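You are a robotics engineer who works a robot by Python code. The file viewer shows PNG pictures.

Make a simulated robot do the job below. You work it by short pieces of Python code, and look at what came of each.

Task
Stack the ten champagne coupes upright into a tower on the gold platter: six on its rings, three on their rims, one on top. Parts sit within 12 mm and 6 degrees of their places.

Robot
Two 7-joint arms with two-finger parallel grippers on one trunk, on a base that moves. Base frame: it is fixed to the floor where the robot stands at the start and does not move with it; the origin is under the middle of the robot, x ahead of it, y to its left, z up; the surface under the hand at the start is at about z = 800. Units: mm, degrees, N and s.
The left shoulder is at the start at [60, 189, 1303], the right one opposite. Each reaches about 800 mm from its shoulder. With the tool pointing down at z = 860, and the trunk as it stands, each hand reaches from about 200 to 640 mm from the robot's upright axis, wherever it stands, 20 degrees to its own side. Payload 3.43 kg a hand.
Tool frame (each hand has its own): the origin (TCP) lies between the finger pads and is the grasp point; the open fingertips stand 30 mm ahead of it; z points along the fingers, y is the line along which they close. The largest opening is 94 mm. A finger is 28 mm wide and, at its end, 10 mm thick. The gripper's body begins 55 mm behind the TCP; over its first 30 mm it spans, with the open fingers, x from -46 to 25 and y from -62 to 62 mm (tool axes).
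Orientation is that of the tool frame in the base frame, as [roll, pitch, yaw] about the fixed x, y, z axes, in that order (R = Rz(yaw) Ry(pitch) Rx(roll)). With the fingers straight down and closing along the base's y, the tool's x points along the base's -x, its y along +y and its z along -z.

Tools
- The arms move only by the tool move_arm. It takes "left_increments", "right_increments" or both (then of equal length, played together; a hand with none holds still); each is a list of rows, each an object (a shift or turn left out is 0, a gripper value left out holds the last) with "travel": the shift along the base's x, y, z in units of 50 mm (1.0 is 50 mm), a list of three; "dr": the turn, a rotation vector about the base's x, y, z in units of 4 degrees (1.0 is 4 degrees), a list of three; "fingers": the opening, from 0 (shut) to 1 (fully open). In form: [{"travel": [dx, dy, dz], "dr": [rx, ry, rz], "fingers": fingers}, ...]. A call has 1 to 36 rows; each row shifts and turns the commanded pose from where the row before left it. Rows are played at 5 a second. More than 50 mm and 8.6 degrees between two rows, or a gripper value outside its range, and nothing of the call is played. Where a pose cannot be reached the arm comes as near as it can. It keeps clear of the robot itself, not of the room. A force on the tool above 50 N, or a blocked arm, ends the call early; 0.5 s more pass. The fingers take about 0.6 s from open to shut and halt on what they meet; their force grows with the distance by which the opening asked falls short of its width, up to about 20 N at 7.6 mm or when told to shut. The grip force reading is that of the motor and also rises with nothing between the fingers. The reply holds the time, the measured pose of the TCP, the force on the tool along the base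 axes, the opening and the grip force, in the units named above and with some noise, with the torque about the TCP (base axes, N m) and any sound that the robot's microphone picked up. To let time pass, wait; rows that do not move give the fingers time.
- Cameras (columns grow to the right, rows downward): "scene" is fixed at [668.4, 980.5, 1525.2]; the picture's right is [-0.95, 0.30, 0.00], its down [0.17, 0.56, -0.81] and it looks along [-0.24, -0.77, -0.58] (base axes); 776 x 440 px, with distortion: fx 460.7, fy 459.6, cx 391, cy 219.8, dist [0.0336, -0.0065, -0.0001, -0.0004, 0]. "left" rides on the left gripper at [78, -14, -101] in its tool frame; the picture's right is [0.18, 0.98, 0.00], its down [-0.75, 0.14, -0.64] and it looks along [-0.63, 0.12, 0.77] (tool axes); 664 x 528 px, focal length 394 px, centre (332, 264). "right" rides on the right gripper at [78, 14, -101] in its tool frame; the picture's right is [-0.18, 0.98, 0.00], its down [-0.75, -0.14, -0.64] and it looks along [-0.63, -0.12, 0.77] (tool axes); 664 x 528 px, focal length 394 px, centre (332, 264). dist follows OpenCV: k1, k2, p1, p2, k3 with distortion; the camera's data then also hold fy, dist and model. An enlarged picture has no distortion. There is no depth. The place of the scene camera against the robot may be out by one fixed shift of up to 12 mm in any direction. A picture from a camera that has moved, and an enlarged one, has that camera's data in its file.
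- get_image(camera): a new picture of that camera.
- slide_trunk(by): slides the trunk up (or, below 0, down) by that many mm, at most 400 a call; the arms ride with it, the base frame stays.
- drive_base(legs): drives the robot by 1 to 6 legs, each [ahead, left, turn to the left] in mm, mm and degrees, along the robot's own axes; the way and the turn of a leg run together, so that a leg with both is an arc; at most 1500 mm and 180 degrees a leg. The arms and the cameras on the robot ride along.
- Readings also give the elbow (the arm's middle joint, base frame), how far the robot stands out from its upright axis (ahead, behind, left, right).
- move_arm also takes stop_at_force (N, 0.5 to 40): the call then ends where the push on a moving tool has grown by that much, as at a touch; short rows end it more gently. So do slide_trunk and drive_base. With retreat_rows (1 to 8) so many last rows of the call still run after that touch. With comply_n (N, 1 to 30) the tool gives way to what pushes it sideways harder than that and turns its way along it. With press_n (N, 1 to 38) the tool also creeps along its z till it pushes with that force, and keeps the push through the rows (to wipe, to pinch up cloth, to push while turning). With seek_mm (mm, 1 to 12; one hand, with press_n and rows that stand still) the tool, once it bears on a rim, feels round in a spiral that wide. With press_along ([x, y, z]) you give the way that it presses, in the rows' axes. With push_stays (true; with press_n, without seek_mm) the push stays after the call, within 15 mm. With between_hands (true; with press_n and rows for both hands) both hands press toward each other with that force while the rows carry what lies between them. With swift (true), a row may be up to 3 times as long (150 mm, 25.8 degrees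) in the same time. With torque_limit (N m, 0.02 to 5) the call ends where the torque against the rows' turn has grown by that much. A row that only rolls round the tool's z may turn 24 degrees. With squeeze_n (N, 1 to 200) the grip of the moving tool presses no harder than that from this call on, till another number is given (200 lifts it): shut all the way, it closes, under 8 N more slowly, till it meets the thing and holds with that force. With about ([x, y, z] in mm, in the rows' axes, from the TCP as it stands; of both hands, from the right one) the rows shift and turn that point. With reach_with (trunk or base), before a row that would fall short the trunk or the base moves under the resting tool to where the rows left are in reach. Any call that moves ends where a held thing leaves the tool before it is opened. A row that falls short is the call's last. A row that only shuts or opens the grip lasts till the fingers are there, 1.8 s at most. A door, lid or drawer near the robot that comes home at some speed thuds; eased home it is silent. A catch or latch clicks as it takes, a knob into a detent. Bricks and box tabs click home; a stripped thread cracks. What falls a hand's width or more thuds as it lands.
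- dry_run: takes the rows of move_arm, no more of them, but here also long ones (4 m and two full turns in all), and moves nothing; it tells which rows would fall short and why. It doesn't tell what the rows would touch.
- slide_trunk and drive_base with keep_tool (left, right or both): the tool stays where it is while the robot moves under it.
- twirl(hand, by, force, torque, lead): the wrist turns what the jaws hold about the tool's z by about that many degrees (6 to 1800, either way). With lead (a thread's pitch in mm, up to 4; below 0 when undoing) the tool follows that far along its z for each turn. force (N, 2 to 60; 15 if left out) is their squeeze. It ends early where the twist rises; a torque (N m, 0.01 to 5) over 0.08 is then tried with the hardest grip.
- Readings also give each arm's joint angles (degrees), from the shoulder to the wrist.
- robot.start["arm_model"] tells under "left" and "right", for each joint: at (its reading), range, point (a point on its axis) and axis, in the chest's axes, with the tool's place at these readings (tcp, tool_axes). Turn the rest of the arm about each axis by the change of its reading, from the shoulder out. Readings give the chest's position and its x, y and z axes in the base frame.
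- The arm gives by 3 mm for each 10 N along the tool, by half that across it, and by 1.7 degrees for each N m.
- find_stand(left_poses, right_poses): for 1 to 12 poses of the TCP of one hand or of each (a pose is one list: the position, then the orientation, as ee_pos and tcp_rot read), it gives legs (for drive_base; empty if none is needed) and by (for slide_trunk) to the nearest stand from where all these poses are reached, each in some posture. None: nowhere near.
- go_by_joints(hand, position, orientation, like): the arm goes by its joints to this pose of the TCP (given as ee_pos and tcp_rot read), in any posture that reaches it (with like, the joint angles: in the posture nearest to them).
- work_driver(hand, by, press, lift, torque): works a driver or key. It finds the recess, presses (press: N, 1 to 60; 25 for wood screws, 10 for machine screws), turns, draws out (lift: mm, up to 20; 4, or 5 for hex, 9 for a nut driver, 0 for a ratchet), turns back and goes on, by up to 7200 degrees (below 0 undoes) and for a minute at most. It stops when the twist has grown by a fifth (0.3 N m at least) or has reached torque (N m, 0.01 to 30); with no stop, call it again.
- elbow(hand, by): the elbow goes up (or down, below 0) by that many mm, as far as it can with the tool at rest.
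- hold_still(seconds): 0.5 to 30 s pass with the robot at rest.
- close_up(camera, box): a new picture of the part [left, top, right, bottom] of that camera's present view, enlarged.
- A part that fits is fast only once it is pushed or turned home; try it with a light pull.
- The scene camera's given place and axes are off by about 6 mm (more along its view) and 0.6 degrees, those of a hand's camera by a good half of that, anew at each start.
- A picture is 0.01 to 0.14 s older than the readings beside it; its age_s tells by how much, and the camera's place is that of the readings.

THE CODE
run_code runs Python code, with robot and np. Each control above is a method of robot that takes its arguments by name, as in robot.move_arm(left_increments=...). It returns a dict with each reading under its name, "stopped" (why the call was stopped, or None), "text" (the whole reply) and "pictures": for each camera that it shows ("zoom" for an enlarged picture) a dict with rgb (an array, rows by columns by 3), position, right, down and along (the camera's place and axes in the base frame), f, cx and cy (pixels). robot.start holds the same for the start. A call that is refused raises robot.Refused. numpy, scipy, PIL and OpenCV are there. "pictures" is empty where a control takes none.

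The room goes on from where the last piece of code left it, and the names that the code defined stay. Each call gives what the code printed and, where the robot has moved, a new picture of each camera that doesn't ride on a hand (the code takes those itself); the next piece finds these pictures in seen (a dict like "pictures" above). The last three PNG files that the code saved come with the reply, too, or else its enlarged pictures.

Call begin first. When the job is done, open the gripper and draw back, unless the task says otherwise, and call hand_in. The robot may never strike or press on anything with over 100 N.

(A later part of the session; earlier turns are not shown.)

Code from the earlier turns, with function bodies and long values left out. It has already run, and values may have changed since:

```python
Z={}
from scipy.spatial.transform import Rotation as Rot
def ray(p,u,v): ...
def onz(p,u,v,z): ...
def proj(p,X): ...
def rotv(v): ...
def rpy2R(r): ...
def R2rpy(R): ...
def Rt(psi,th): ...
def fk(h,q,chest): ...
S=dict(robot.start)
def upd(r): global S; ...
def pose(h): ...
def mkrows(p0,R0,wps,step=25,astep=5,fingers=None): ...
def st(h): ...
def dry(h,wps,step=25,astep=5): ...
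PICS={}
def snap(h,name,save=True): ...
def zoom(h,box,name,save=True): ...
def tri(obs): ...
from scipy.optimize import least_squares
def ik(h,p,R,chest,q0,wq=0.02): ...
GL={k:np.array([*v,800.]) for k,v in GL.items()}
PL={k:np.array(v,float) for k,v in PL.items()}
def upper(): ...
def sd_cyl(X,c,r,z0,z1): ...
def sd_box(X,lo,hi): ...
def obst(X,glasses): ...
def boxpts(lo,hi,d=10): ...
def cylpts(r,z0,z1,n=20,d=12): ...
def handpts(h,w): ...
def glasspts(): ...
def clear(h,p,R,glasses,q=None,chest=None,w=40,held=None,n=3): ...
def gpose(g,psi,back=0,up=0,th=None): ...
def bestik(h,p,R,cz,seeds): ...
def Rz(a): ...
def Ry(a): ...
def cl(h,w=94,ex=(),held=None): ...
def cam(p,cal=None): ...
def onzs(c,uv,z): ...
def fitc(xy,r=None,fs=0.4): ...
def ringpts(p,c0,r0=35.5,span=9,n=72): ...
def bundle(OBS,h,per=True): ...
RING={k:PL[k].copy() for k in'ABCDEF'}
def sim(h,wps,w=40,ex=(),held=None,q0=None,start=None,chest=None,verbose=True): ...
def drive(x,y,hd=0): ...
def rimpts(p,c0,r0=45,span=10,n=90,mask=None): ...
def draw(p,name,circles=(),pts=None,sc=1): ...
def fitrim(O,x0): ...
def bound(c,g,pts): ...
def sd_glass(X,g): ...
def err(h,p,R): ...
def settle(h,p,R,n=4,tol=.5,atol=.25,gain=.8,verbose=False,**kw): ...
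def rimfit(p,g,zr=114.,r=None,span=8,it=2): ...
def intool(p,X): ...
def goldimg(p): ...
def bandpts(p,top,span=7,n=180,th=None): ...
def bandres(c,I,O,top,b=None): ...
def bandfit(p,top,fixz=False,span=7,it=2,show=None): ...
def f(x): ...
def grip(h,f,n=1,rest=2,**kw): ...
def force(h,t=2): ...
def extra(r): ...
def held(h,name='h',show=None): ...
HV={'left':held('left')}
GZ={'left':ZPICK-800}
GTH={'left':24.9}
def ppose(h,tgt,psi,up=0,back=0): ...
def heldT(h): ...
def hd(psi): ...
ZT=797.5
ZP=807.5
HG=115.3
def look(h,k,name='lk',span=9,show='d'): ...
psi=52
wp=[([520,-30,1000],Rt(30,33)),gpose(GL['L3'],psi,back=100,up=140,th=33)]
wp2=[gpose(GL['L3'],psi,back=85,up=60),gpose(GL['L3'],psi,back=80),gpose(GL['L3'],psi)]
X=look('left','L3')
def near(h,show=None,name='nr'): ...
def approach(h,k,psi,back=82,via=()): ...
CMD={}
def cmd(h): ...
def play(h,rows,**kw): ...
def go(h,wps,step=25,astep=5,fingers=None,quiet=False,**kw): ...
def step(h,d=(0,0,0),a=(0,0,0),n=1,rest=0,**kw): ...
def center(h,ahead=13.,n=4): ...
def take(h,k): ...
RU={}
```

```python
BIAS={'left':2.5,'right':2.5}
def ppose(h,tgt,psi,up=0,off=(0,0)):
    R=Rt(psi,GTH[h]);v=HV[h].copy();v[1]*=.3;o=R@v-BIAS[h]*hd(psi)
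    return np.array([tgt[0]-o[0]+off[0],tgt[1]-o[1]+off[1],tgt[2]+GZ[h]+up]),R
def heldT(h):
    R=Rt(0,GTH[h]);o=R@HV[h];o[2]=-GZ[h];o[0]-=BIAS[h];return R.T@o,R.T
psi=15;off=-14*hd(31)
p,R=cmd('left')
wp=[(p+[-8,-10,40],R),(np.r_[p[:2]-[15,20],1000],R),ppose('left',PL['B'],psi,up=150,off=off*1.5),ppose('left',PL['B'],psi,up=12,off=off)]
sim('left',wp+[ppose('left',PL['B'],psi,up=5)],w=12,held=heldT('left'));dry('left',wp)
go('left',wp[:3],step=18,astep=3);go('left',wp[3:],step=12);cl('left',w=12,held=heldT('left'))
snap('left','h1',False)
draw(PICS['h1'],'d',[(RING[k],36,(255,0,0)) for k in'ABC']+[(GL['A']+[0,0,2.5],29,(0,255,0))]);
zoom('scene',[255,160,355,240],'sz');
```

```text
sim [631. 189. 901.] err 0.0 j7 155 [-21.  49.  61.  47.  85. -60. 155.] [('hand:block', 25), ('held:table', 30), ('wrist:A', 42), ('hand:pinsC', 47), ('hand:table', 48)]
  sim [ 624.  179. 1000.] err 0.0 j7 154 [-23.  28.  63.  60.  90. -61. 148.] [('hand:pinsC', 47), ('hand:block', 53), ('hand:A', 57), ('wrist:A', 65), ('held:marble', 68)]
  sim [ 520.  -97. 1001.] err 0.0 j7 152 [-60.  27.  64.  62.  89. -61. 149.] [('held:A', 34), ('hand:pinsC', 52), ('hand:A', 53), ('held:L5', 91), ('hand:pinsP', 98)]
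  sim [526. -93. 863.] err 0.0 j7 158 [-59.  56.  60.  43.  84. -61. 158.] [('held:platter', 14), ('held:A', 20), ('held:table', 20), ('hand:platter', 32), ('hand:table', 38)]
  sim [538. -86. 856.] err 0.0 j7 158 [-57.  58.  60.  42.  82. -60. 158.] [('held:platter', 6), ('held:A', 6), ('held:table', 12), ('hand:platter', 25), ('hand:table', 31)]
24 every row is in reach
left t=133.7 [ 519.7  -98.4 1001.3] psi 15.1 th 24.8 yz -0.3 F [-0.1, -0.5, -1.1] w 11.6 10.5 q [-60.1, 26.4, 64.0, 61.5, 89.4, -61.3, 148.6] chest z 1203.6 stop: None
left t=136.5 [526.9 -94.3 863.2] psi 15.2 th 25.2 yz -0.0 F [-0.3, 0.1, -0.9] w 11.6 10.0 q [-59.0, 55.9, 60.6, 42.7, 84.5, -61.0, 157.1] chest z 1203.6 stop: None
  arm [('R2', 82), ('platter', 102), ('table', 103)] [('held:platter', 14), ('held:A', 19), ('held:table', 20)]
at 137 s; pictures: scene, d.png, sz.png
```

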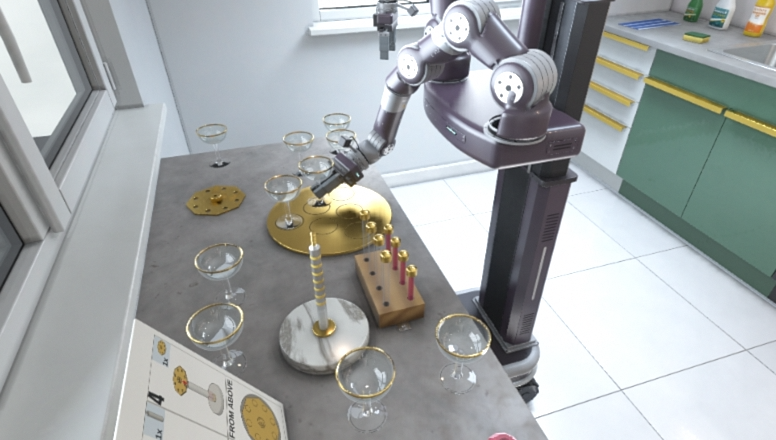

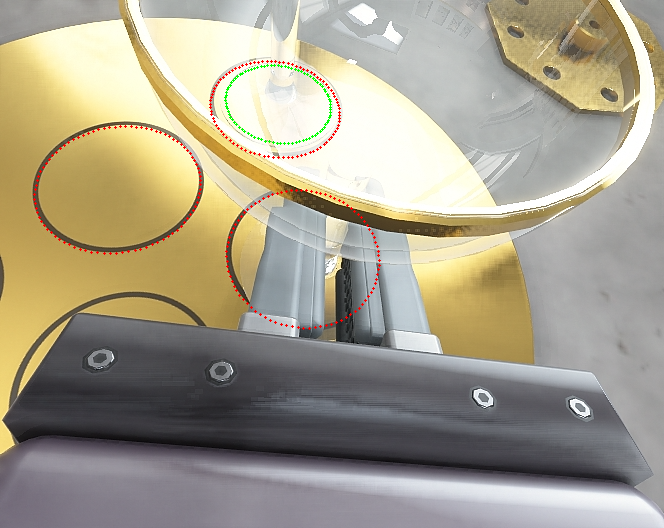

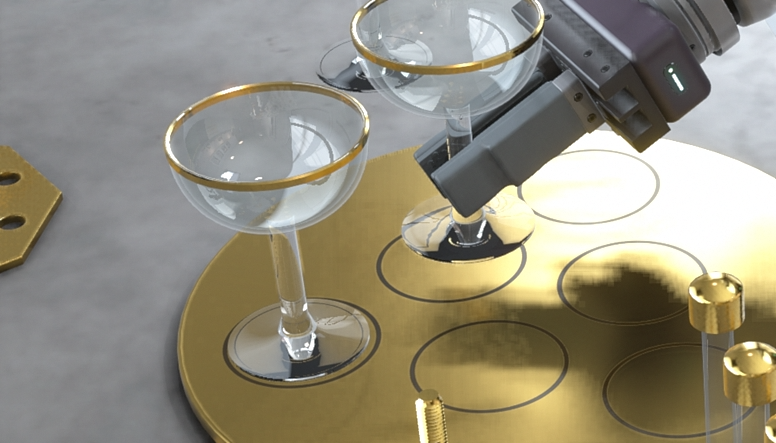

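```python
def scam(p):
    c=SC;dR=rotv(np.radians(c[3:6]))
    return dict(position=p['position']+c[:3],right=dR@p['right'],down=dR@p['down'],along=dR@p['along'],f=p['f'],cx=p['cx']-.5,cy=p['cy']-.5)
_cam=cam
def cam(p,cal=None):
    if p.get('hand','scene')=='scene': return scam(p)
    return _cam(p,cal)
SC=np.zeros(6)
p=Z['b'];obs=[]
for k,uv in dict(D=(568,84),B=(480,131),E=(596,145),A=(384,183),C=(504,198),F=(628,214)).items():
    o=ringpts(p,onz(p,*uv,807),span=6)
    if o: obs.append((k,o[0]))
rims=[]
for n,k,t,X in[('b','L6',(138,162),(782.7,42.7)),('c','L5',(171,135),(783,200)),('c','L3',(418,100),(646.5,208.6))]:
    o=bandfit(Z[n],onz(Z[n],*t,913),fixz=True);rims.append((n,o[3],np.r_[X,912.8]))
def f(x):
    global SC;SC=x
    return np.concatenate([np.hypot(*(onzs(cam(p),uv,807)[:,:2]-RING[k][:2]).T)-35.8 for k,uv in obs]+[.3*bandres(cam(Z[n]),*io,X) for n,io,X in rims]+[x[:3]/10,x[3:]/.6])
s=least_squares(f,np.zeros(6),loss='soft_l1',f_scale=.4);SC=s.x;print(SC,np.median(np.abs(s.fun)),[(k,len(u)) for k,u in obs])
def touch(h,depth=10,thr=2.5):
    f0=force(h,1.5)
    r=step(h,(0,0,-depth),n=int(depth/.4),stop_at_force=thr);f1=force(h,1.5);print('  touch',f0,'->',f1,pose(h)[0]);return r,f1
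def scheck(k,top=None,w=95,name='sz',circles=()):
    c=scam(robot.start['pictures']['scene']);uv=proj(c,PL[k]+[0,0,55])[0]
    p=zoom('scene',[uv[0]-w*.6,uv[1]-w*.38,uv[0]+w*.6,uv[1]+w*.38],name,False)
    draw(p,name,[(PL[k]+[0,0,1],32.5,(255,0,0)),(PL[k]+[0,0,HG],44,(255,0,0))]+list(circles));return p
go('left',[ppose('left',PL['B'],psi,up=5,off=off*.8),ppose('left',PL['B'],psi,up=4)],step=3,stop_at_force=3)
touch('left');print(err('left',*ppose('left',PL['B'],psi)))
scheck('B',circles=[(GL['A']+[0,0,HG],44,(0,0,255))]);
```

```text
[ -3.63  -0.65 -19.56  -0.51  -0.05   0.06] 0.19959149736028436 [('B', 72), ('E', 55), ('A', 72), ('C', 67), ('F', 58)]
left t=138.3 [539.1 -86.1 855.9] psi 15.2 th 25.2 yz -0.0 F [0.1, 0.1, -1.9] w 11.6 9.3 q [-56.9, 57.8, 60.1, 41.3, 82.5, -60.2, 157.3] chest z 1203.6 stop: None
STOP stopped in row 14 (left hand): the force on the tool changed by as much as was asked; the 
  touch [ 0.14 -0.05 -1.55] -> [ 0.12  0.05 -0.86] [537.7 -86.  850.8]
(array([ 0.09, -0.21,  0.1 ]), array([ 0.01, -0.2 , -0.19]))
at 145 s; pictures: scene, sz.png
```

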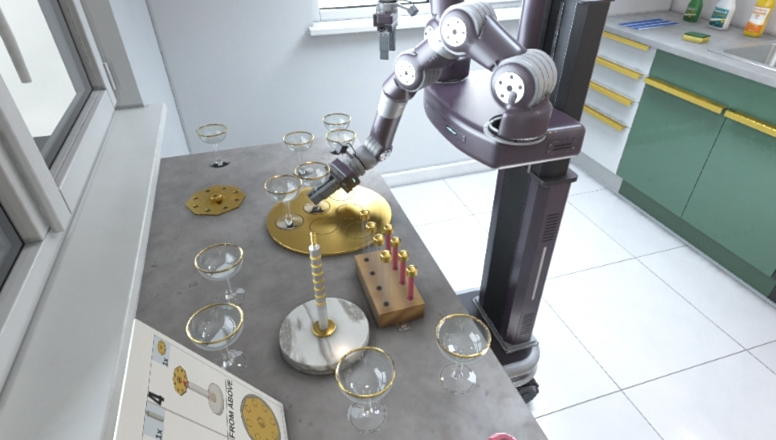

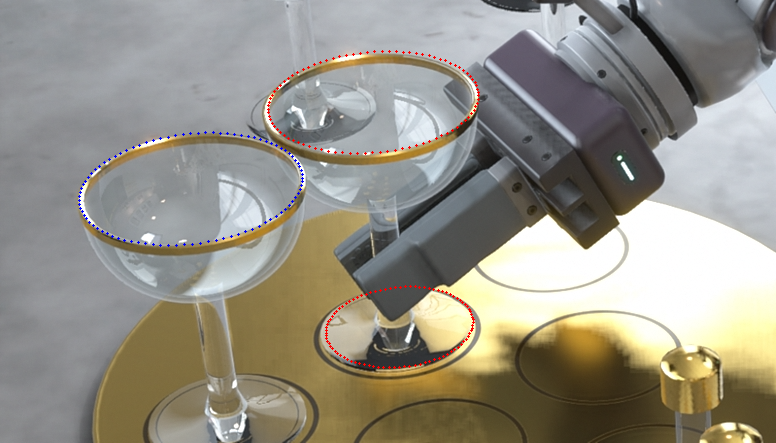

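```python
def release(h,k,psi,back=88):
    grip(h,.22);grip(h,.5)
    GL[k]=PL[k].copy()
    r=step(h,-hd(psi)*back,n=9,stop_at_force=4);st(h)
    return r
def survey(h,ks,name='sv',rings='ABCDEF',show='d'):
    p=snap(h,name,False);ds=[]
    for k in rings:
        o=ringpts(p,RING[k],span=3.5)
        if o is not None and len(o[0])>30 and abs(o[1][2]-35.9)<.5: ds.append(o[1][:2]-RING[k][:2])
    d=np.median(ds,0) if ds else np.zeros(2);print('  ring offset',d,len(ds));cs=[]
    for k in ks:
        o=bandfit(p,GL[k]+[0,0,HG],fixz=True,span=5,it=3)
        if o is None: continue
        print('  ',k,o[0][:2]-d,'vs plan',o[0][:2]-d-PL[k][:2],o[1:3]);cs.append((o[0],43.9,(255,0,0)))
    draw(p,show,cs);return p
release('left','B',psi)
p,R=cmd('left')
wp=[(p+[0,0,110],Rt(15,30)),([520,-70,1030],Rt(15,36))]
sim('left',wp,w=94)
go('left',wp[:1]);go('left',wp[1:],fingers=1);survey('left','AB');
```

```text
left t=145.7 [537.4 -85.6 850.8] psi 15.2 th 24.8 yz 0.2 F [0.4, -0.5, -0.4] w 20.2 0.1 q [-57.0, 59.1, 59.9, 40.4, 82.1, -60.6, 157.8] chest z 1203.6 stop: None
left t=146.7 [538.8 -85.8 851.3] psi 15.2 th 24.7 yz 0.1 F [0.2, -0.5, 0.4] w 46.6 0.0 q [-57.1, 59.1, 59.8, 40.5, 82.3, -60.7, 157.7] chest z 1203.6 stop: None
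left t=150.6 [ 473.8 -102.5  852. ] psi 15.3 th 24.7 yz 0.0 F [-0.2, 0.4, -0.8] w 46.6 0.0 q [-67.0, 66.9, 36.2, 67.8, 86.1, -64.4, 170.3] chest z 1207.2 stop: None
  sim [ 474. -102.  962.] err 0.0 j7 170 [-65.  43.  37.  86.  89. -58. 164.] [('hand:B', 18), ('hand:platter', 34), ('hand:table', 40), ('hand:R2', 62), ('hand:A', 93)]
  sim [ 520.  -70. 1030.] err 0.0 j7 162 [-55.  30.  33.  95.  87. -49. 152.] [('hand:B', 31), ('hand:R2', 85), ('hand:A', 95), ('hand:R3', 125), ('hand:platter', 140)]
left t=152.0 [ 470.6 -103.2  962.4] psi 14.5 th 30.3 yz 0.2 F [0.4, -0.6, 0.6] w 46.6 0.1 q [-65.7, 41.9, 37.8, 86.0, 88.6, -58.4, 163.7] chest z 1207.2 stop: None
left t=153.2 [ 519.7  -69.5 1028.4] psi 15.2 th 36.2 yz -0.2 F [-1.0, 0.1, -0.6] w 94.1 0.1 q [-55.0, 28.7, 34.4, 94.6, 87.4, -49.3, 151.8] chest z 1206.9 stop: None
  ring offset [ 2.36 -0.04] 2
   A [629.62 -35.13] vs plan [-0.78  0.07] (162, 383)
   B [548.48 -83.22] vs plan [-0.31  0.73] (91, 373)
at 153 s; pictures: scene, d.png
```

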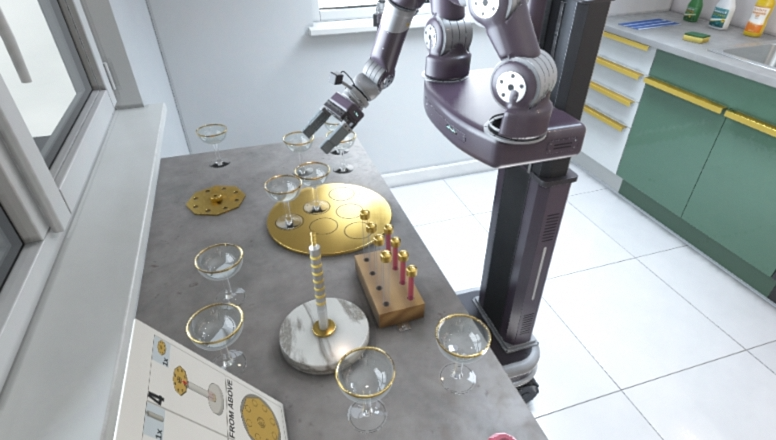

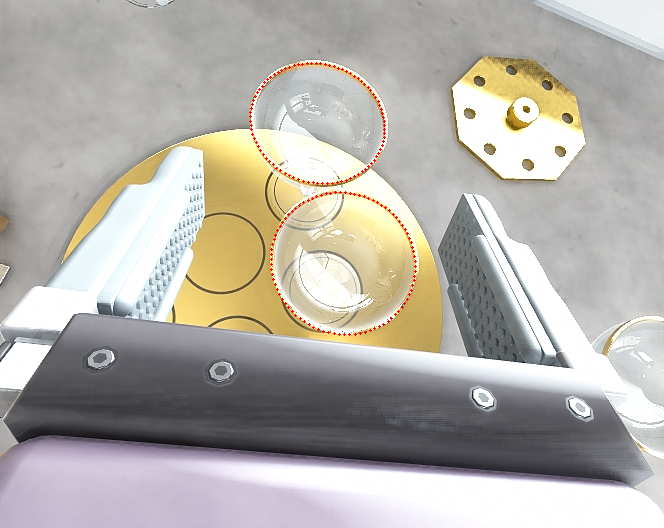

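```python
def step(h,d=(0,0,0),a=(0,0,0),n=1,rest=0,**kw):
    rows=[{'travel':[float(v)/50/n for v in d],'dr':[float(v)/4/n for v in a]} for i in range(n)]+[{} for i in range(rest)]
    r=play(h,rows,**kw);extra(r);return r
def simat(h,b,wps,dz=0,**kw):
    d=np.array([b[0]-S['robot x, y, heading'][0],b[1]-S['robot x, y, heading'][1],dz]);p,R=pose(h)
    print('at',b);return sim(h,wps,start=(p+d,R),chest=np.array(S['chest position'])+d,**kw)
def pickwps(k,psi,back=82):
    return [gpose(GL[k],psi,back=100,up=140,th=33),gpose(GL[k],psi,back=back+5,up=60),gpose(GL[k],psi,back=back),gpose(GL[k],psi)]
GL['A'][:2]=[630,-35.2];GL['B'][:2]=[548.6,-83.3]
simat('left',(110,-40),pickwps('L5',28),w=47)
g5=GL.pop('L5')
simat('left',(150,-120),pickwps('L4',52),w=47)
GL['L5']=g5
```

```text
at (110, -40)
  sim [686. 148. 983.] err 0.0 j7 164 [-12.  35.  42.  85.  51. -44. 163.] [('hand:A', 51), ('hand:B', 66), ('hand:L5', 66), ('hand:pinsC', 83), ('wrist:pinsC', 115)]
  sim [697. 154. 902.] err 0.0 j7 171 [-12.  53.  45.  70.  45. -56. 171.] [('hand:L5', 24), ('hand:A', 43), ('wrist:A', 58), ('wrist:B', 66), ('arm:A', 68)]
  sim [701. 156. 842.] err 0.0 j7 171 [-12.  66.  43.  59.  44. -56. 171.] [('hand:table', 16), ('hand:platter', 21), ('hand:L5', 23), ('wrist:A', 37), ('arm:A', 47)]
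  sim [773. 195. 842.] err 0.0 j7 170 [ -5.  77.  31.  47.  44. -45. 161.] [('hand:L5', 8), ('hand:table', 16), ('hand:platter', 22), ('wrist:A', 33), ('arm:A', 43)]
at (150, -120)
  sim [726. 285. 983.] err 0.0 j7 165 [ 12.  43.  35.  77.  57. -40. 154.] [('hand:A', 58), ('hand:L4', 66), ('hand:B', 71), ('hand:post', 71), ('hand:pinsC', 94)]
  sim [734. 295. 902.] err 0.0 j7 163 [ 12.  61.  37.  63.  49. -51. 163.] [('hand:L4', 24), ('hand:marble', 51), ('hand:post', 70), ('wrist:pinsC', 72), ('arm:pinsC', 74)]
  sim [737. 299. 842.] err 0.0 j7 164 [ 12.  74.  33.  52.  49. -50. 163.] [('hand:marble', 4), ('hand:table', 16), ('hand:L4', 23), ('arm:pinsC', 53), ('hand:post', 68)]
  sim [787. 363. 842.] err 0.0 j7 162 [ 18.  90.  17.  38.  54. -39. 149.] [('hand:marble', -6), ('hand:L4', 8), ('hand:table', 16), ('arm:pinsC', 48), ('wrist:marble', 65)]
at 153 s; pictures: none, as the robot has not moved
```

```python
go('left',[([540,0,1050],Rt(20,33))])
r=upd(robot.elbow(hand='left',by=-50));extra(r);st('left')
simat('left',(100,-40),pickwps('L5',32),w=47)
g5=GL.pop('L5')
simat('left',(170,-150),pickwps('L4',70),w=47)
GL['L5']=g5
```

```text
left t=154.3 [ 537.9   -0.4 1051.4] psi 19.7 th 33.2 yz 0.1 F [0.1, -0.1, 0.1] w 94.1 0.0 q [-47.2, 21.1, 38.1, 100.7, 80.9, -51.1, 156.3] chest z 1206.9 stop: None
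left t=155.8 [ 538.9    0.1 1051.5] psi 20.0 th 33.1 yz -0.1 F [1.3, -0.6, -0.6] w 94.1 0.0 q [-47.3, -3.7, 76.5, 71.6, 93.8, -50.5, 136.0] chest z 1191.9 stop: None
at (100, -40)
  sim [690. 142. 983.] err 0.0 j7 139 [-14.  20.  75.  50.  75. -38. 138.] [('hand:A', 63), ('hand:L5', 66), ('hand:B', 86), ('hand:pinsC', 94), ('wrist:A', 130)]
  sim [700. 148. 902.] err 0.0 j7 151 [-14.  42.  76.  33.  62. -47. 151.] [('hand:L5', 24), ('hand:A', 32), ('wrist:A', 43), ('wrist:B', 52), ('arm:A', 53)]
  sim [704. 151. 842.] err 0.0 j7 153 [-13.  59.  69.  25.  61. -48. 153.] [('hand:table', 16), ('wrist:A', 18), ('hand:platter', 22), ('hand:L5', 23), ('arm:A', 28)]
  sim [774. 194. 842.] err 0.0 j7 152 [ -6.  74.  50.  19.  62. -39. 143.] [('hand:L5', 8), ('wrist:A', 16), ('hand:table', 16), ('hand:platter', 22), ('arm:A', 26)]
at (170, -150)
  sim [756. 269. 983.] err 0.0 j7 140 [  9.  41.  54.  40.  97. -48. 124.] [('hand:L4', 66), ('hand:A', 80), ('hand:B', 99), ('hand:post', 120), ('hand:sill', 127)]
  sim [761. 280. 902.] err 0.0 j7 135 [  9.  62.  51.  26.  86. -53. 135.] [('hand:L4', 24), ('hand:marble', 65), ('wrist:A', 71), ('hand:table', 76), ('arm:A', 81)]
  sim [762. 285. 842.] err 0.0 j7 135 [  9.  79.  42.  19.  85. -53. 135.] [('hand:table', 16), ('hand:L4', 23), ('hand:marble', 48), ('wrist:A', 58), ('arm:A', 58)]
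  sim [790. 362. 842.] err 0.0 j7 133 [ 17. 100.  14.  15.  89. -46. 121.] [('hand:L4', 8), ('hand:table', 16), ('hand:marble', 24), ('arm:pinsC', 51), ('arm:A', 69)]
at 156 s; pictures: scene
```

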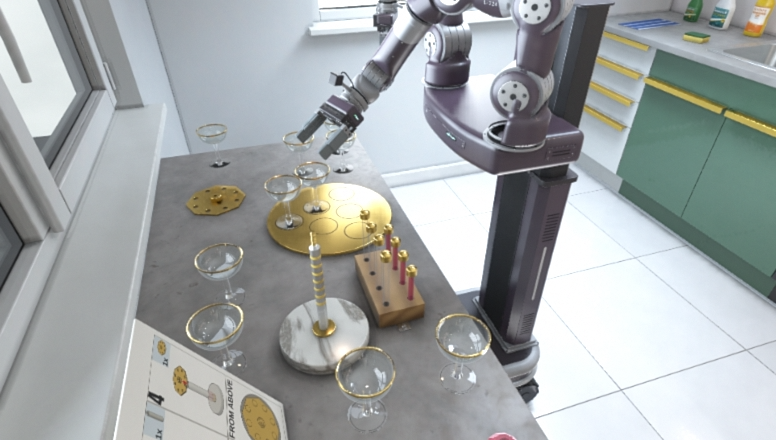

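```python
drive(100,-35);psi=23
wp=pickwps('L5',psi);sim('left',wp,w=47);dry('left',wp)
go('left',wp[:1]);cl('left');X=look('left','L5')
```

```text
base [103.0, -39.8, 0.4] None
  sim [682. 157. 983.] err 0.0 j7 145 [ -9.  12.  84.  50.  58. -32. 145.] [('hand:L5', 66), ('hand:pinsC', 69), ('hand:A', 70), ('hand:B', 87), ('wrist:pinsC', 97)]
  sim [693. 162. 902.] err 0.0 j7 159 [ -9.  36.  86.  31.  45. -43. 159.] [('hand:L5', 24), ('wrist:pinsC', 52), ('hand:A', 56), ('arm:pinsC', 60), ('hand:pinsC', 67)]
  sim [698. 164. 842.] err 0.0 j7 161 [ -9.  54.  78.  23.  43. -45. 161.] [('hand:table', 16), ('hand:platter', 20), ('hand:L5', 23), ('hand:block', 48), ('wrist:pinsC', 51)]
  sim [773. 196. 842.] err 0.0 j7 160 [ -3.  70.  57.  17.  45. -35. 153.] [('hand:L5', 8), ('hand:table', 16), ('hand:platter', 22), ('arm:pinsC', 30), ('wrist:pinsC', 50)]
21 every row is in reach
left t=159.8 [682.9 158.6 983.3] psi 22.6 th 32.7 yz -0.1 F [0.8, -0.2, -0.4] w 94.1 0.1 q [-9.3, 12.8, 84.8, 49.2, 55.7, -32.4, 147.4] chest z 1203.0 stop: None
  arm [('pinsC', 105), ('pinsP', 149), ('A', 165)] [('hand:pinsC', 68), ('hand:L5', 71), ('hand:A', 83)]
  look L5 free (array([784.02, 200.17, 913.01]), 146, 364) fixz (array([784.14, 200.2 , 912.8 ]), 147, 363) was [783.09 199.99 797.5 ]
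at 160 s; pictures: scene, d.png
```

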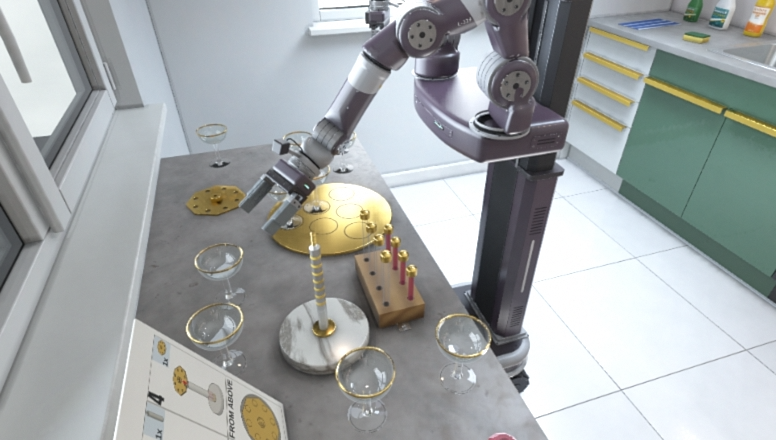

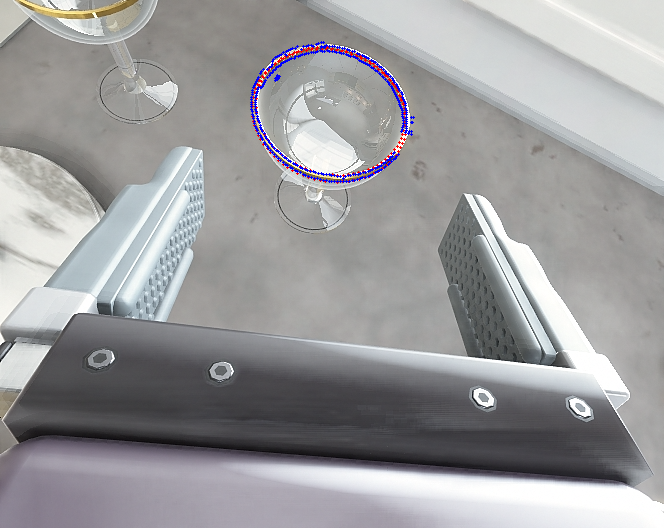

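```python
GL['L5'][:2]=X[:2];psi=25.5
approach('left','L5',psi)
zoom('scene',[190,160,430,310],'sz');
```

```text
left t=162.8 [711.1 165.3 842.9] psi 25.3 th 25.0 yz 0.0 F [0.0, 0.7, 0.7] w 47.1 0.0 q [-9.8, 58.4, 72.9, 21.6, 47.8, -44.3, 158.2] chest z 1202.9 stop: None
  arm [('pinsC', 55), ('A', 58), ('block', 73)] [('hand:table', 18), ('hand:platter', 23), ('hand:L5', 34)]
left t=166.2 [773.4 194.5 841.7] psi 25.2 th 25.0 yz 0.0 F [0.2, 0.1, 0.2] w 47.1 0.0 q [-4.6, 72.1, 55.2, 16.6, 49.1, -36.3, 150.7] chest z 1202.9 stop: None
  arm [('pinsC', 36), ('A', 61), ('platter', 77)] [('hand:L5', 9), ('hand:table', 16), ('wrist:A', 50)]
  near: rim ahead 12.5 left -0.1 up 71.3 (144, 215) abs [784.77 199.76 913.04]
at 166 s; pictures: scene, d.png, sz.png
```

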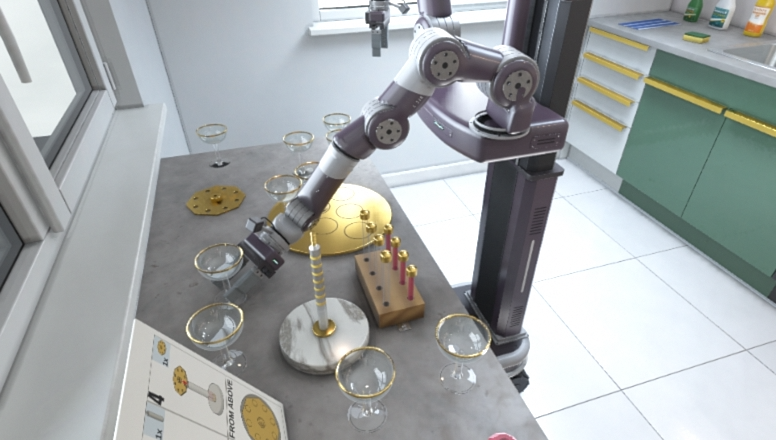

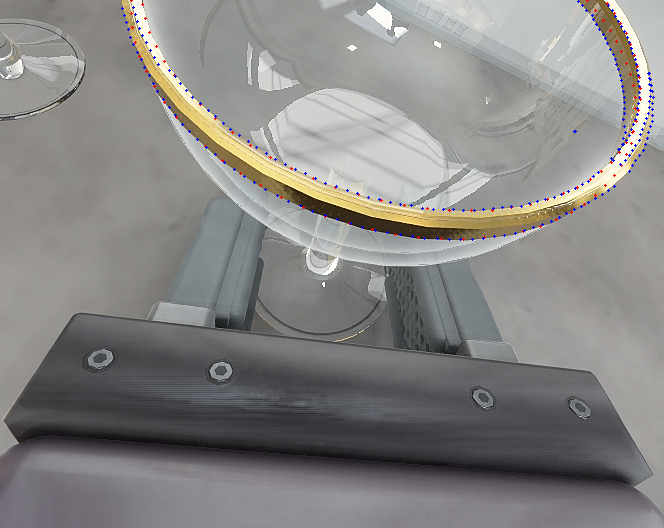

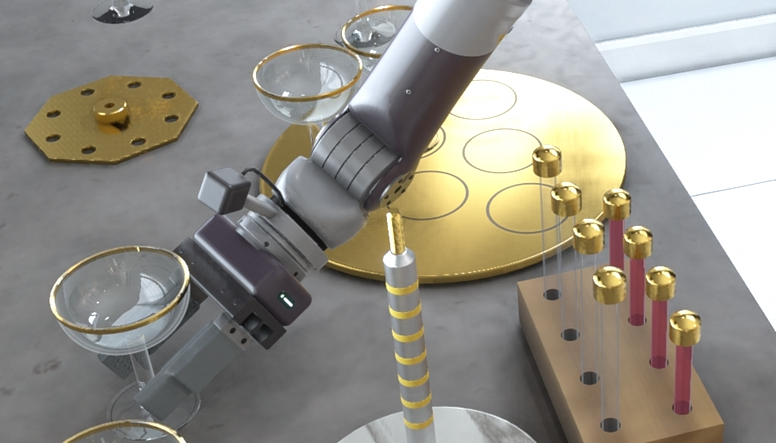

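```python
take('left','L5')
p,R=cmd('left')
wp=[(p+[-5,-3,60],R),([740,150,1030],Rt(20,25)),([690,-20,1040],Rt(5,25))]
sim('left',wp,w=12,held=heldT('left'));dry('left',wp)
go('left',wp,step=18,astep=3);cl('left',w=12,held=heldT('left'))
def placewps(h,k,psi,bear,d=14,hi=150):
    off=d*hd(bear)
    return [ppose(h,PL[k],psi,up=hi,off=off*1.5),ppose(h,PL[k],psi,up=12,off=off),ppose(h,PL[k],psi,up=4)]
def retwps(h,k,psi,back=88):
    p,R=ppose(h,PL[k],psi);p=p-hd(psi)*back
    return [(p,R),(p+[0,0,110],Rt(psi,30))]
def simplace(h,b,k,psi,bear,dz=0,hi=150):
    d=np.array([b[0]-S['robot x, y, heading'][0],b[1]-S['robot x, y, heading'][1],dz]);p,R=pose(h);ch=np.array(S['chest position'])+d
    print('at',b,'psi',psi);w=placewps(h,k,psi,bear,hi=hi);q=sim(h,w,start=(p+d,R),chest=ch,w=12,held=heldT(h))
    sim(h,retwps(h,k,psi),start=w[-1],q0=q,chest=ch,w=47)
simplace('left',(-60,100),'C',-3,120)
simplace('left',(-100,60),'C',0,120)
```

```text
left t=167.7 [773.8 195.7 842. ] psi 25.7 th 25.0 yz 0.0 F [-0.4, -0.2, 0.5] w 23.5 0.0 q [-4.7, 72.5, 54.5, 16.7, 49.9, -36.6, 150.2] chest z 1202.9 stop: None
left t=169.4 [773.3 195.3 841.6] psi 25.9 th 24.7 yz -0.0 F [-0.1, 0.3, 0.0] w 11.5 8.0 q [-4.8, 72.6, 54.6, 16.6, 49.9, -36.9, 150.3] chest z 1202.9 stop: None
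left t=170.5 [773.7 195.6 841.9] psi 25.9 th 25.0 yz -0.0 F [-0.6, 0.2, -0.9] w 11.4 9.0 q [-4.7, 72.5, 54.5, 16.8, 50.1, -36.5, 150.1] chest z 1202.9 stop: None
  near: rim ahead 14.8 left -1.6 up 70.4 (132, 204) abs [787.7  200.63 912.31]
weight [ 0.13  0.3  -1.4 ]
  rim in tool [ 68.88   0.22 -16.58] (137, 206) rim abs [786.67 201.04 931.25]
  sim [769. 192. 922.] err 0.0 j7 149 [ -5.  51.  65.  26.  52. -36. 148.] [('held:table', 29), ('hand:table', 48), ('arm:pinsC', 49), ('wrist:A', 55), ('arm:A', 65)]
  sim [ 740.  150. 1030.] err 0.0 j7 148 [ -9.  20.  77.  43.  53. -33. 145.] [('wrist:pinsC', 79), ('arm:pinsC', 79), ('wrist:A', 85), ('hand:A', 85), ('held:table', 91)]
  sim [ 690.  -20. 1040.] err 0.0 j7 146 [-28.  14.  79.  48.  57. -36. 145.] [('held:A', 72), ('hand:A', 93), ('hand:B', 103), ('held:B', 114), ('hand:pinsC', 124)]
16 every row is in reach
left t=178.4 [ 689.3  -20.5 1041. ] psi 5.0 th 25.1 yz -0.1 F [0.6, 0.0, -1.5] w 11.4 10.2 q [-28.6, 12.6, 79.6, 48.5, 57.5, -36.3, 144.0] chest z 1202.2 stop: None
  arm [('B', 160), ('A', 174), ('pinsC', 226)] [('held:A', 74), ('hand:A', 100), ('hand:B', 104)]
at (-60, 100) psi -3
  sim [ 525.   30. 1002.] err 0.0 j7 144 [-36.  29.  73.  39.  57. -36. 144.] [('hand:pinsC', 49), ('held:A', 49), ('held:B', 49), ('held:pinsC', 65), ('hand:B', 71)]
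  sim [529.  24. 864.] err 0.0 j7 151 [-36.  63.  63.  21.  52. -40. 151.] [('held:platter', 14), ('held:A', 17), ('held:B', 17), ('held:table', 20), ('hand:B', 33)]
  sim [536.  12. 856.] err 0.0 j7 150 [-37.  68.  57.  20.  54. -39. 149.] [('held:B', 4), ('held:A', 5), ('held:platter', 6), ('held:table', 12), ('hand:B', 21)]
  sim [448.  16. 852.] err 0.0 j7 158 [-45.  54.  75.  27.  54. -48. 158.] [('hand:platter', 21), ('hand:table', 27), ('hand:B', 30), ('hand:A', 53), ('wrist:platter', 81)]
  sim [448.  16. 962.] err 0.0 j7 158 [-44.  23.  80.  45.  62. -40. 148.] [('hand:platter', 34), ('hand:table', 40), ('hand:B', 47), ('hand:block', 92), ('hand:A', 106)]
at (-100, 60) psi 0
  sim [ 525.   29. 1002.] err 0.0 j7 144 [-30.  33.  69.  36.  56. -33. 143.] [('held:B', 49), ('held:A', 49), ('hand:B', 72), ('hand:A', 73), ('hand:pinsC', 91)]
  sim [529.  23. 864.] err 0.0 j7 149 [-30.  67.  58.  19.  51. -36. 149.] [('held:platter', 14), ('held:B', 17), ('held:A', 17), ('held:table', 20), ('hand:B', 29)]
  sim [536.  11. 856.] err 0.0 j7 148 [-31.  73.  51.  18.  53. -36. 147.] [('held:B', 4), ('held:A', 5), ('held:platter', 6), ('held:table', 12), ('hand:B', 16)]
  sim [448.  11. 852.] err 0.0 j7 157 [-38.  56.  73.  24.  51. -46. 157.] [('hand:platter', 21), ('hand:table', 27), ('hand:B', 29), ('hand:A', 51), ('wrist:platter', 81)]
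  sim [448.  11. 962.] err 0.0 j7 157 [-37.  27.  78.  43.  60. -37. 147.] [('hand:platter', 34), ('hand:table', 40), ('hand:B', 43), ('hand:block', 101), ('hand:A', 104)]
at 178 s; pictures: scene, d.png
```

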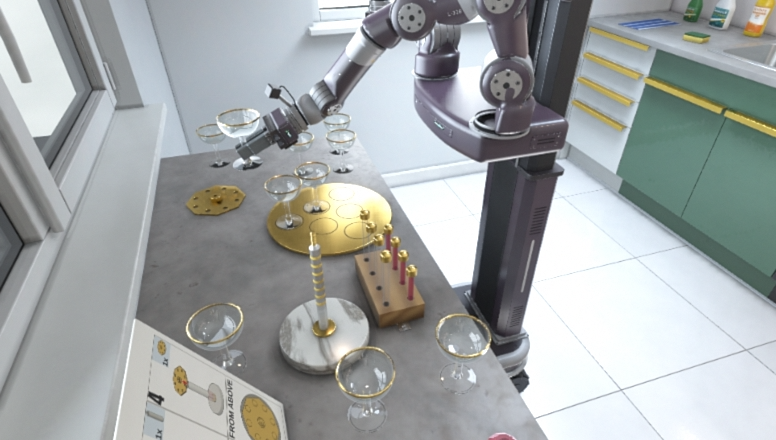

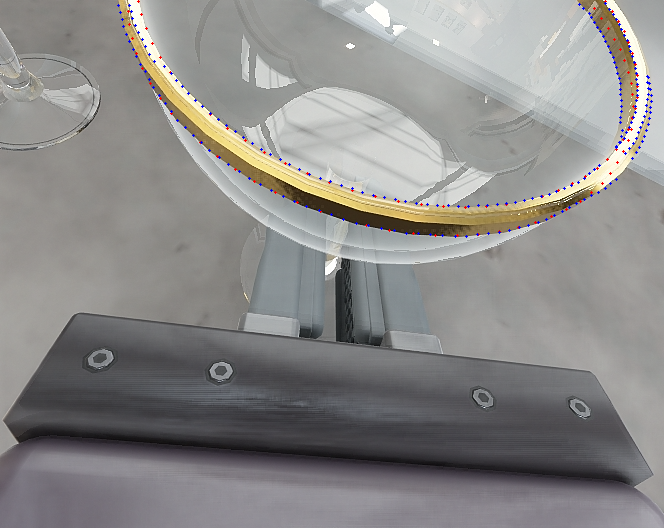

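```python
drive(-60,75);st('left');held('left');psi=-2;bear=120
def checkrings(h,ks,name='d'):
    p=snap(h,'h1',False);ds=[]
    for k in ks:
        o=ringpts(p,RING[k],span=3.5)
        if o is not None: print('   ring',k,len(o[0]),o[1]-np.r_[RING[k][:2],0])
    draw(p,name,[(RING[k],35.8,(255,0,0)) for k in ks])
wp=placewps('left','C',psi,bear)
sim('left',wp,w=12,held=heldT('left'));dry('left',wp+retwps('left','C',psi))
go('left',wp[:1],step=18,astep=3);go('left',wp[1:2],step=12);cl('left',w=12,held=heldT('left'))
checkrings('left','ABC')
scheck('C');
```

```text
base [-59.3, 73.7, 0.3] None
left t=180.4 [ 527.    95.9 1042.1] psi 4.9 th 25.0 yz 0.0 F [1.1, 0.6, -1.4] w 11.4 9.9 q [-28.7, 12.7, 79.5, 48.5, 57.6, -36.3, 144.0] chest z 1202.8 stop: None
  rim in tool [ 69.09   1.8  -18.46] (61, 204) rim abs [ 539.57   95.23 1112.51]
  sim [ 525.   30. 1002.] err 0.0 j7 146 [-34.  26.  76.  40.  54. -36. 146.] [('held:A', 49), ('held:B', 49), ('hand:pinsC', 65), ('hand:B', 71), ('hand:A', 73)]
  sim [529.  24. 864.] err 0.0 j7 154 [-34.  60.  66.  22.  49. -40. 154.] [('held:platter', 14), ('held:A', 17), ('held:B', 17), ('held:table', 20), ('hand:B', 32)]
  sim [536.  11. 856.] err 0.0 j7 153 [-35.  65.  61.  20.  51. -39. 152.] [('held:B', 4), ('held:A', 5), ('held:platter', 6), ('held:table', 12), ('hand:B', 19)]
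20 every row is in reach
left t=182.0 [ 525.9   26.8 1000.6] psi -1.7 th 25.2 yz -0.1 F [-0.3, 0.1, -1.9] w 11.4 9.9 q [-34.4, 25.5, 76.1, 40.1, 55.7, -36.3, 145.5] chest z 1202.4 stop: None
left t=185.0 [530.6  23.1 863.4] psi -2.2 th 25.2 yz -0.2 F [-0.5, -0.1, -0.6] w 11.4 10.1 q [-34.4, 59.0, 67.0, 22.0, 48.7, -40.0, 153.8] chest z 1202.4 stop: None
  arm [('platter', 101), ('table', 104), ('pinsP', 132)] [('held:platter', 13), ('held:A', 15), ('held:B', 16)]
   ring B 52 [ 0.17  1.71 35.54]
at 185 s; pictures: scene, d.png, sz.png
```

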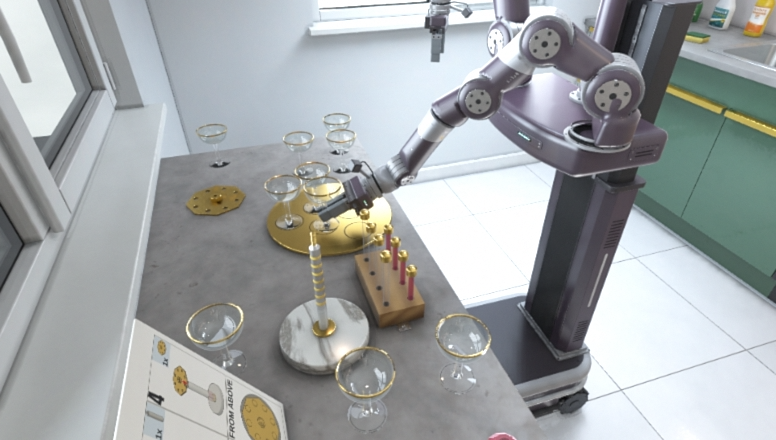

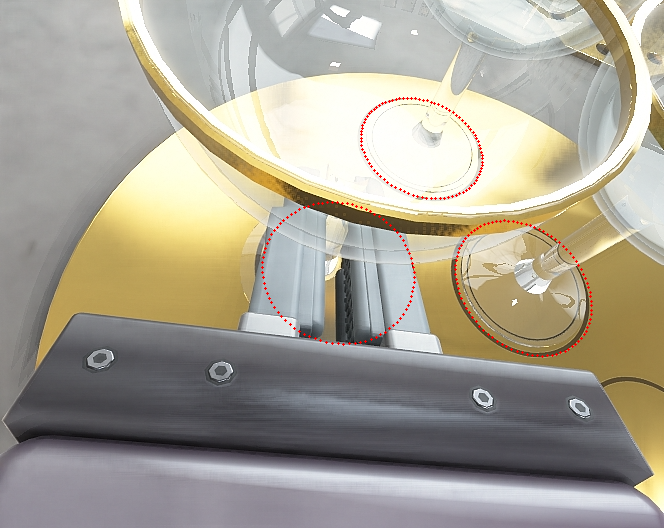

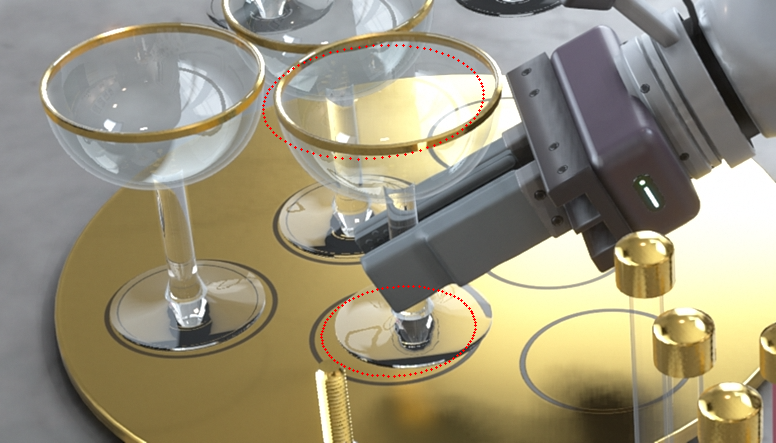

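```python
def slidein(h,k,psi,bear,corr=(0,0),up=4):
    c=np.r_[corr,0];off=14*hd(bear)
    r=go(h,[ppose(h,PL[k]+c,psi,up=up+1,off=off*.8),ppose(h,PL[k]+c,psi,up=up)],step=3,stop_at_force=3)
    print('  err',*err(h,*ppose(h,PL[k]+c,psi,up=up)));return r
r=slidein('left','C',psi,bear,(0,1.2))
if not r['stopped']:
    touch('left');print(err('left',*ppose('left',PL['C'],psi)))
scheck('C',circles=[(GL['A']+[0,0,HG],44,(0,0,255)),(GL['B']+[0,0,HG],44,(0,0,255))]);checkrings('left','ABC')
```

```text
left t=186.8 [537.1  10.8 854.6] psi -2.2 th 25.3 yz -0.2 F [-0.1, -0.6, -1.2] w 11.4 10.3 q [-35.1, 64.0, 62.0, 20.6, 51.0, -39.3, 151.7] chest z 1202.4 stop: None
  err [-1.21  1.88  1.3 ] [-0.18 -0.29  0.24]
   >> stopped in row 12 (left hand): the force on the tool changed by as much as was asked; the commanded pose now lies on the row's line, as far along as the tool got
  touch [ 0.13 -0.05 -1.38] -> [ 0.02 -0.09  0.16] [536.6  11.7 851.7]
(array([-0.71, -0.22,  0.2 ]), array([-0.17, -0.09,  0.14]))
   ring B 38 [ 1.4  -1.39 36.27]
at 193 s; pictures: scene, sz.png, d.png
```

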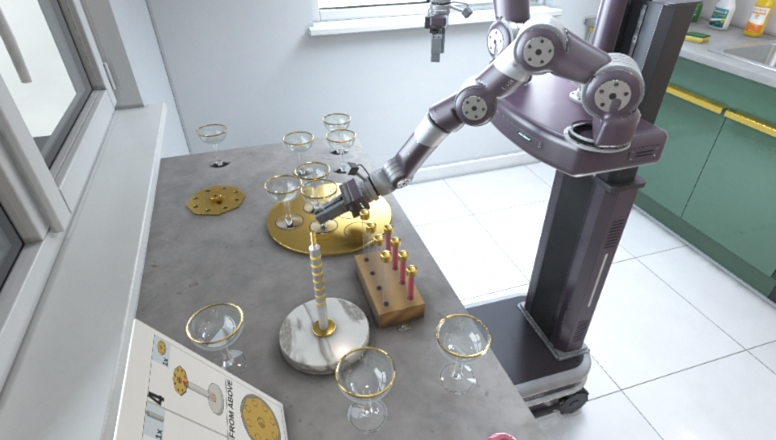

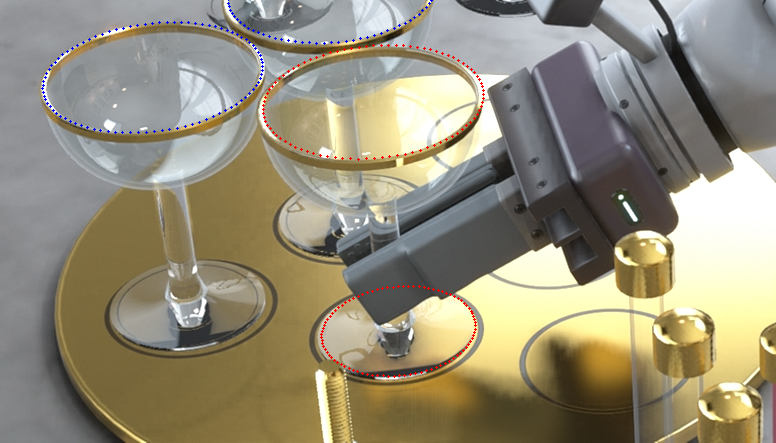

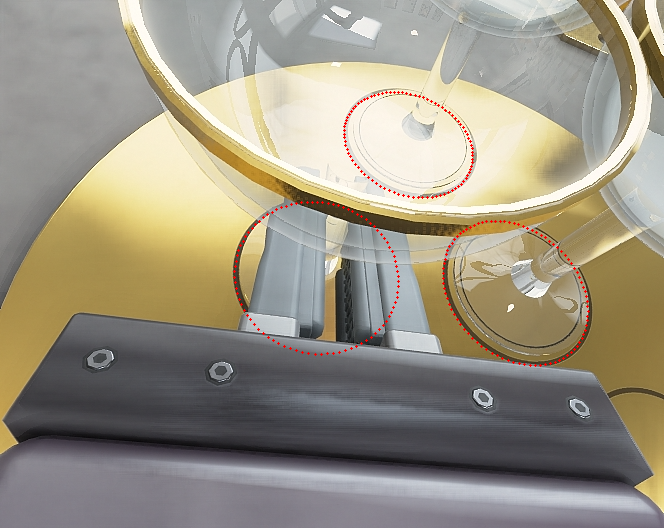

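```python
def release(h,k,psi,back=88,rise=110):
    grip(h,.22);grip(h,.5)
    GL[k]=PL[k].copy();p0,R=cmd(h)
    tgt=p0-hd(psi)*back
    d=dry(h,[(tgt,R)],step=10)
    if 'every row is in reach' not in d['text']: return False
    r=go(h,[(tgt,R)],step=10,stop_at_force=4)
    if r['stopped'] or np.linalg.norm(pose(h)[0]-tgt)>6: print('RETREAT SHORT');return False
    if rise: go(h,[(tgt+[0,0,rise],Rt(psi,30))],step=18)
    return True
if release('left','C',psi):
    go('left',[([510,-20,1035],Rt(5,36))],fingers=1);survey('left','ABC')
```

```text
left t=193.7 [535.9  12.6 851.4] psi -2.0 th 25.2 yz -0.2 F [0.0, 1.0, 0.1] w 20.6 0.1 q [-35.0, 64.8, 61.9, 20.1, 50.5, -39.5, 152.1] chest z 1202.4 stop: None
left t=194.7 [535.7  12.1 851.1] psi -2.1 th 24.8 yz -0.1 F [-0.2, -0.2, -0.7] w 47.3 0.0 q [-35.1, 65.2, 61.9, 19.8, 50.2, -39.9, 152.4] chest z 1202.4 stop: None
9 every row is in reach
left t=198.7 [446.6  15.2 853.2] psi -2.0 th 24.8 yz -0.1 F [-0.5, -0.3, -1.0] w 47.3 0.0 q [-42.9, 49.9, 80.2, 27.3, 51.2, -49.4, 160.7] chest z 1202.4 stop: None
left t=200.5 [448.9  14.9 962. ] psi -1.9 th 30.2 yz 0.3 F [0.1, 0.7, 0.7] w 47.3 0.1 q [-42.0, 19.0, 84.4, 46.3, 59.9, -39.8, 150.2] chest z 1202.4 stop: None
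left t=202.0 [ 511.5  -19.2 1034.6] psi 5.0 th 35.9 yz 0.1 F [-0.1, -0.7, -0.7] w 93.6 0.0 q [-40.8, 29.6, 54.7, 50.6, 91.4, -35.4, 119.4] chest z 1202.4 stop: None
  ring offset [0.62 0.39] 3
   A [629.62 -35.07] vs plan [-0.78  0.13] (174, 399)
   B [548.84 -83.  ] vs plan [0.05 0.95] (64, 257)
   C [546.94  12.75] vs plan [-0.52  1.74] (105, 322)
at 202 s; pictures: scene, d.png
```

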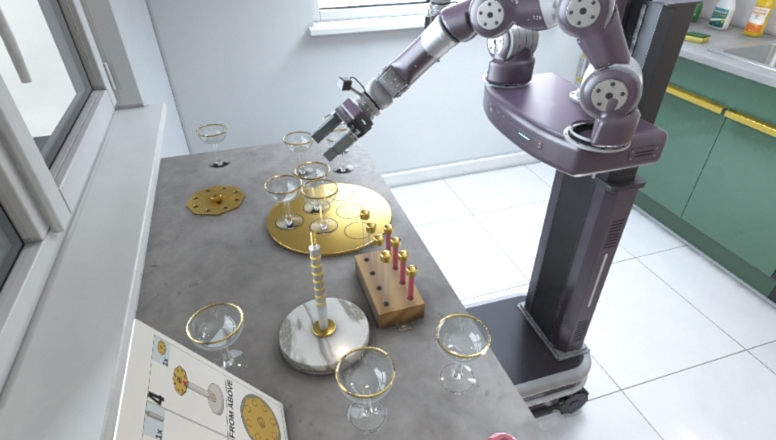

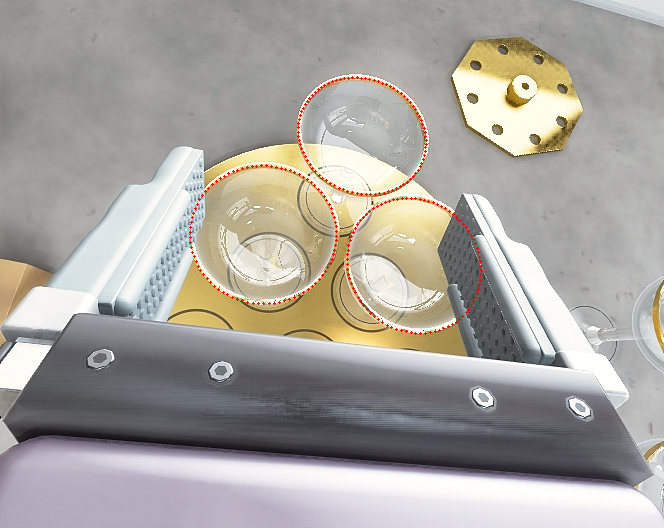

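```python
GL['A'][:2]=[629.8,-35.1];GL['B'][:2]=[548.7,-83.1];GL['C'][:2]=[547,12.5]
drive(165,-150);st('left');print(S['stands out'])
psi=70
wp=[([730,100,1040],Rt(45,33))]+pickwps('L4',psi);sim('left',wp,w=47);dry('left',wp)
```

```text
base [166.9, -151.0, 0.2] None
left t=204.8 [ 741.1 -246.7 1034. ] psi 5.0 th 35.8 yz 0.2 F [-0.1, 0.8, 0.2] w 93.6 0.1 q [-40.8, 29.7, 54.7, 50.4, 91.3, -35.4, 119.5] chest z 1202.8 stop: None
[608.0, 230.0, 280.0, 600.0]
  sim [ 730.  100. 1040.] err 0.0 j7 134 [ -8.  12.  70.  61.  84. -43. 134.] [('hand:A', 105), ('hand:C', 118), ('hand:B', 120), ('hand:R3', 135), ('hand:sill', 149)]
  sim [756. 269. 983.] err 0.0 j7 134 [  9.  44.  51.  41.  96. -48. 125.] [('hand:L4', 66), ('hand:A', 117), ('hand:post', 120), ('hand:C', 126), ('hand:sill', 127)]
  sim [761. 280. 902.] err 0.0 j7 135 [  8.  66.  48.  27.  85. -53. 135.] [('hand:L4', 24), ('hand:marble', 65), ('wrist:A', 71), ('hand:table', 76), ('arm:A', 80)]
  sim [762. 285. 842.] err 0.0 j7 136 [  9.  83.  37.  20.  85. -53. 135.] [('hand:table', 16), ('hand:L4', 23), ('hand:marble', 48), ('arm:C', 54), ('wrist:A', 58)]
  sim [790. 362. 842.] err 0.0 j7 133 [ 17. 109.   2.  16.  91. -46. 118.] [('hand:L4', 8), ('hand:table', 16), ('hand:marble', 24), ('arm:pinsC', 45), ('arm:C', 60)]
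33 every row is in reach
at 205 s; pictures: scene
```

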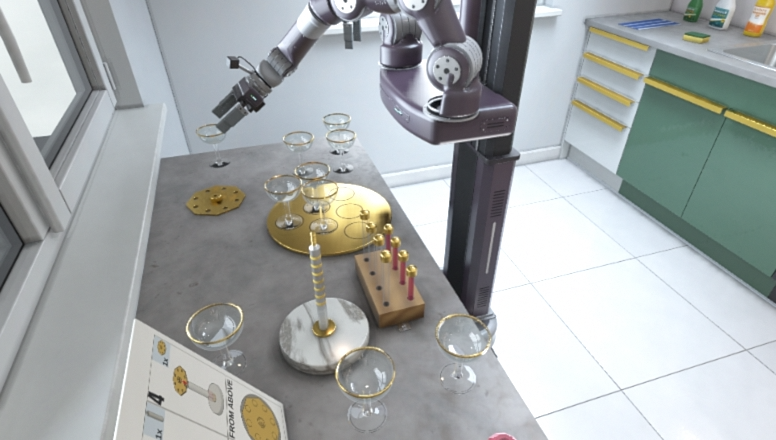

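```python
drive(197,-151)
go('left',[([740,60,1070],Rt(40,33))])
r=upd(robot.slide_trunk(by=-30));extra(r);st('left')
wp=pickwps('L4',psi);sim('left',wp,w=47);dry('left',wp)
go('left',wp[:1],step=18,astep=3);cl('left');X=look('left','L4')
```

```text
base [198.9, -153.3, 0.2] None
left t=209.3 [ 738.9   58.4 1072.1] psi 39.9 th 32.8 yz -0.2 F [1.1, -0.3, 0.2] w 93.6 0.0 q [-14.5, 2.0, 70.5, 69.5, 85.4, -43.0, 132.9] chest z 1200.9 stop: None
left t=210.2 [ 741.    58.4 1042.2] psi 39.9 th 32.7 yz -0.2 F [0.3, 0.3, -0.4] w 93.6 0.1 q [-14.4, 2.2, 70.9, 69.1, 85.2, -43.1, 133.2] chest z 1173.3 stop: None
  sim [756. 269. 983.] err 0.0 j7 134 [  9.  32.  58.  49.  94. -47. 128.] [('hand:L4', 66), ('hand:A', 111), ('hand:post', 120), ('hand:C', 123), ('hand:sill', 127)]
  sim [761. 280. 902.] err 0.0 j7 141 [  9.  51.  58.  35.  82. -53. 141.] [('hand:L4', 24), ('hand:marble', 65), ('wrist:A', 71), ('hand:table', 76), ('arm:A', 80)]
  sim [762. 285. 842.] err 0.0 j7 142 [ 10.  66.  52.  28.  80. -53. 142.] [('hand:table', 16), ('hand:L4', 23), ('hand:marble', 48), ('wrist:A', 58), ('arm:A', 60)]
  sim [790. 362. 842.] err 0.0 j7 141 [ 18.  80.  36.  21.  81. -46. 132.] [('hand:L4', 8), ('hand:table', 16), ('hand:marble', 24), ('arm:C', 70), ('wrist:table', 70)]
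20 every row is in reach
left t=213.4 [756.4 269.3 980.8] psi 70.1 th 33.2 yz 0.3 F [0.3, 1.2, -0.3] w 93.6 0.0 q [9.0, 31.8, 57.9, 49.2, 94.3, -47.1, 128.7] chest z 1173.3 stop: None
  arm [('A', 157), ('C', 168), ('sill', 186)] [('hand:L4', 70), ('hand:post', 97), ('hand:sill', 105)]
  look L4 free (array([792.21, 376.67, 914.11]), 213, 407) fixz (array([792.58, 377.59, 912.8 ]), 181, 400) was [794.  372.  797.5]
at 213 s; pictures: scene, d.png
```

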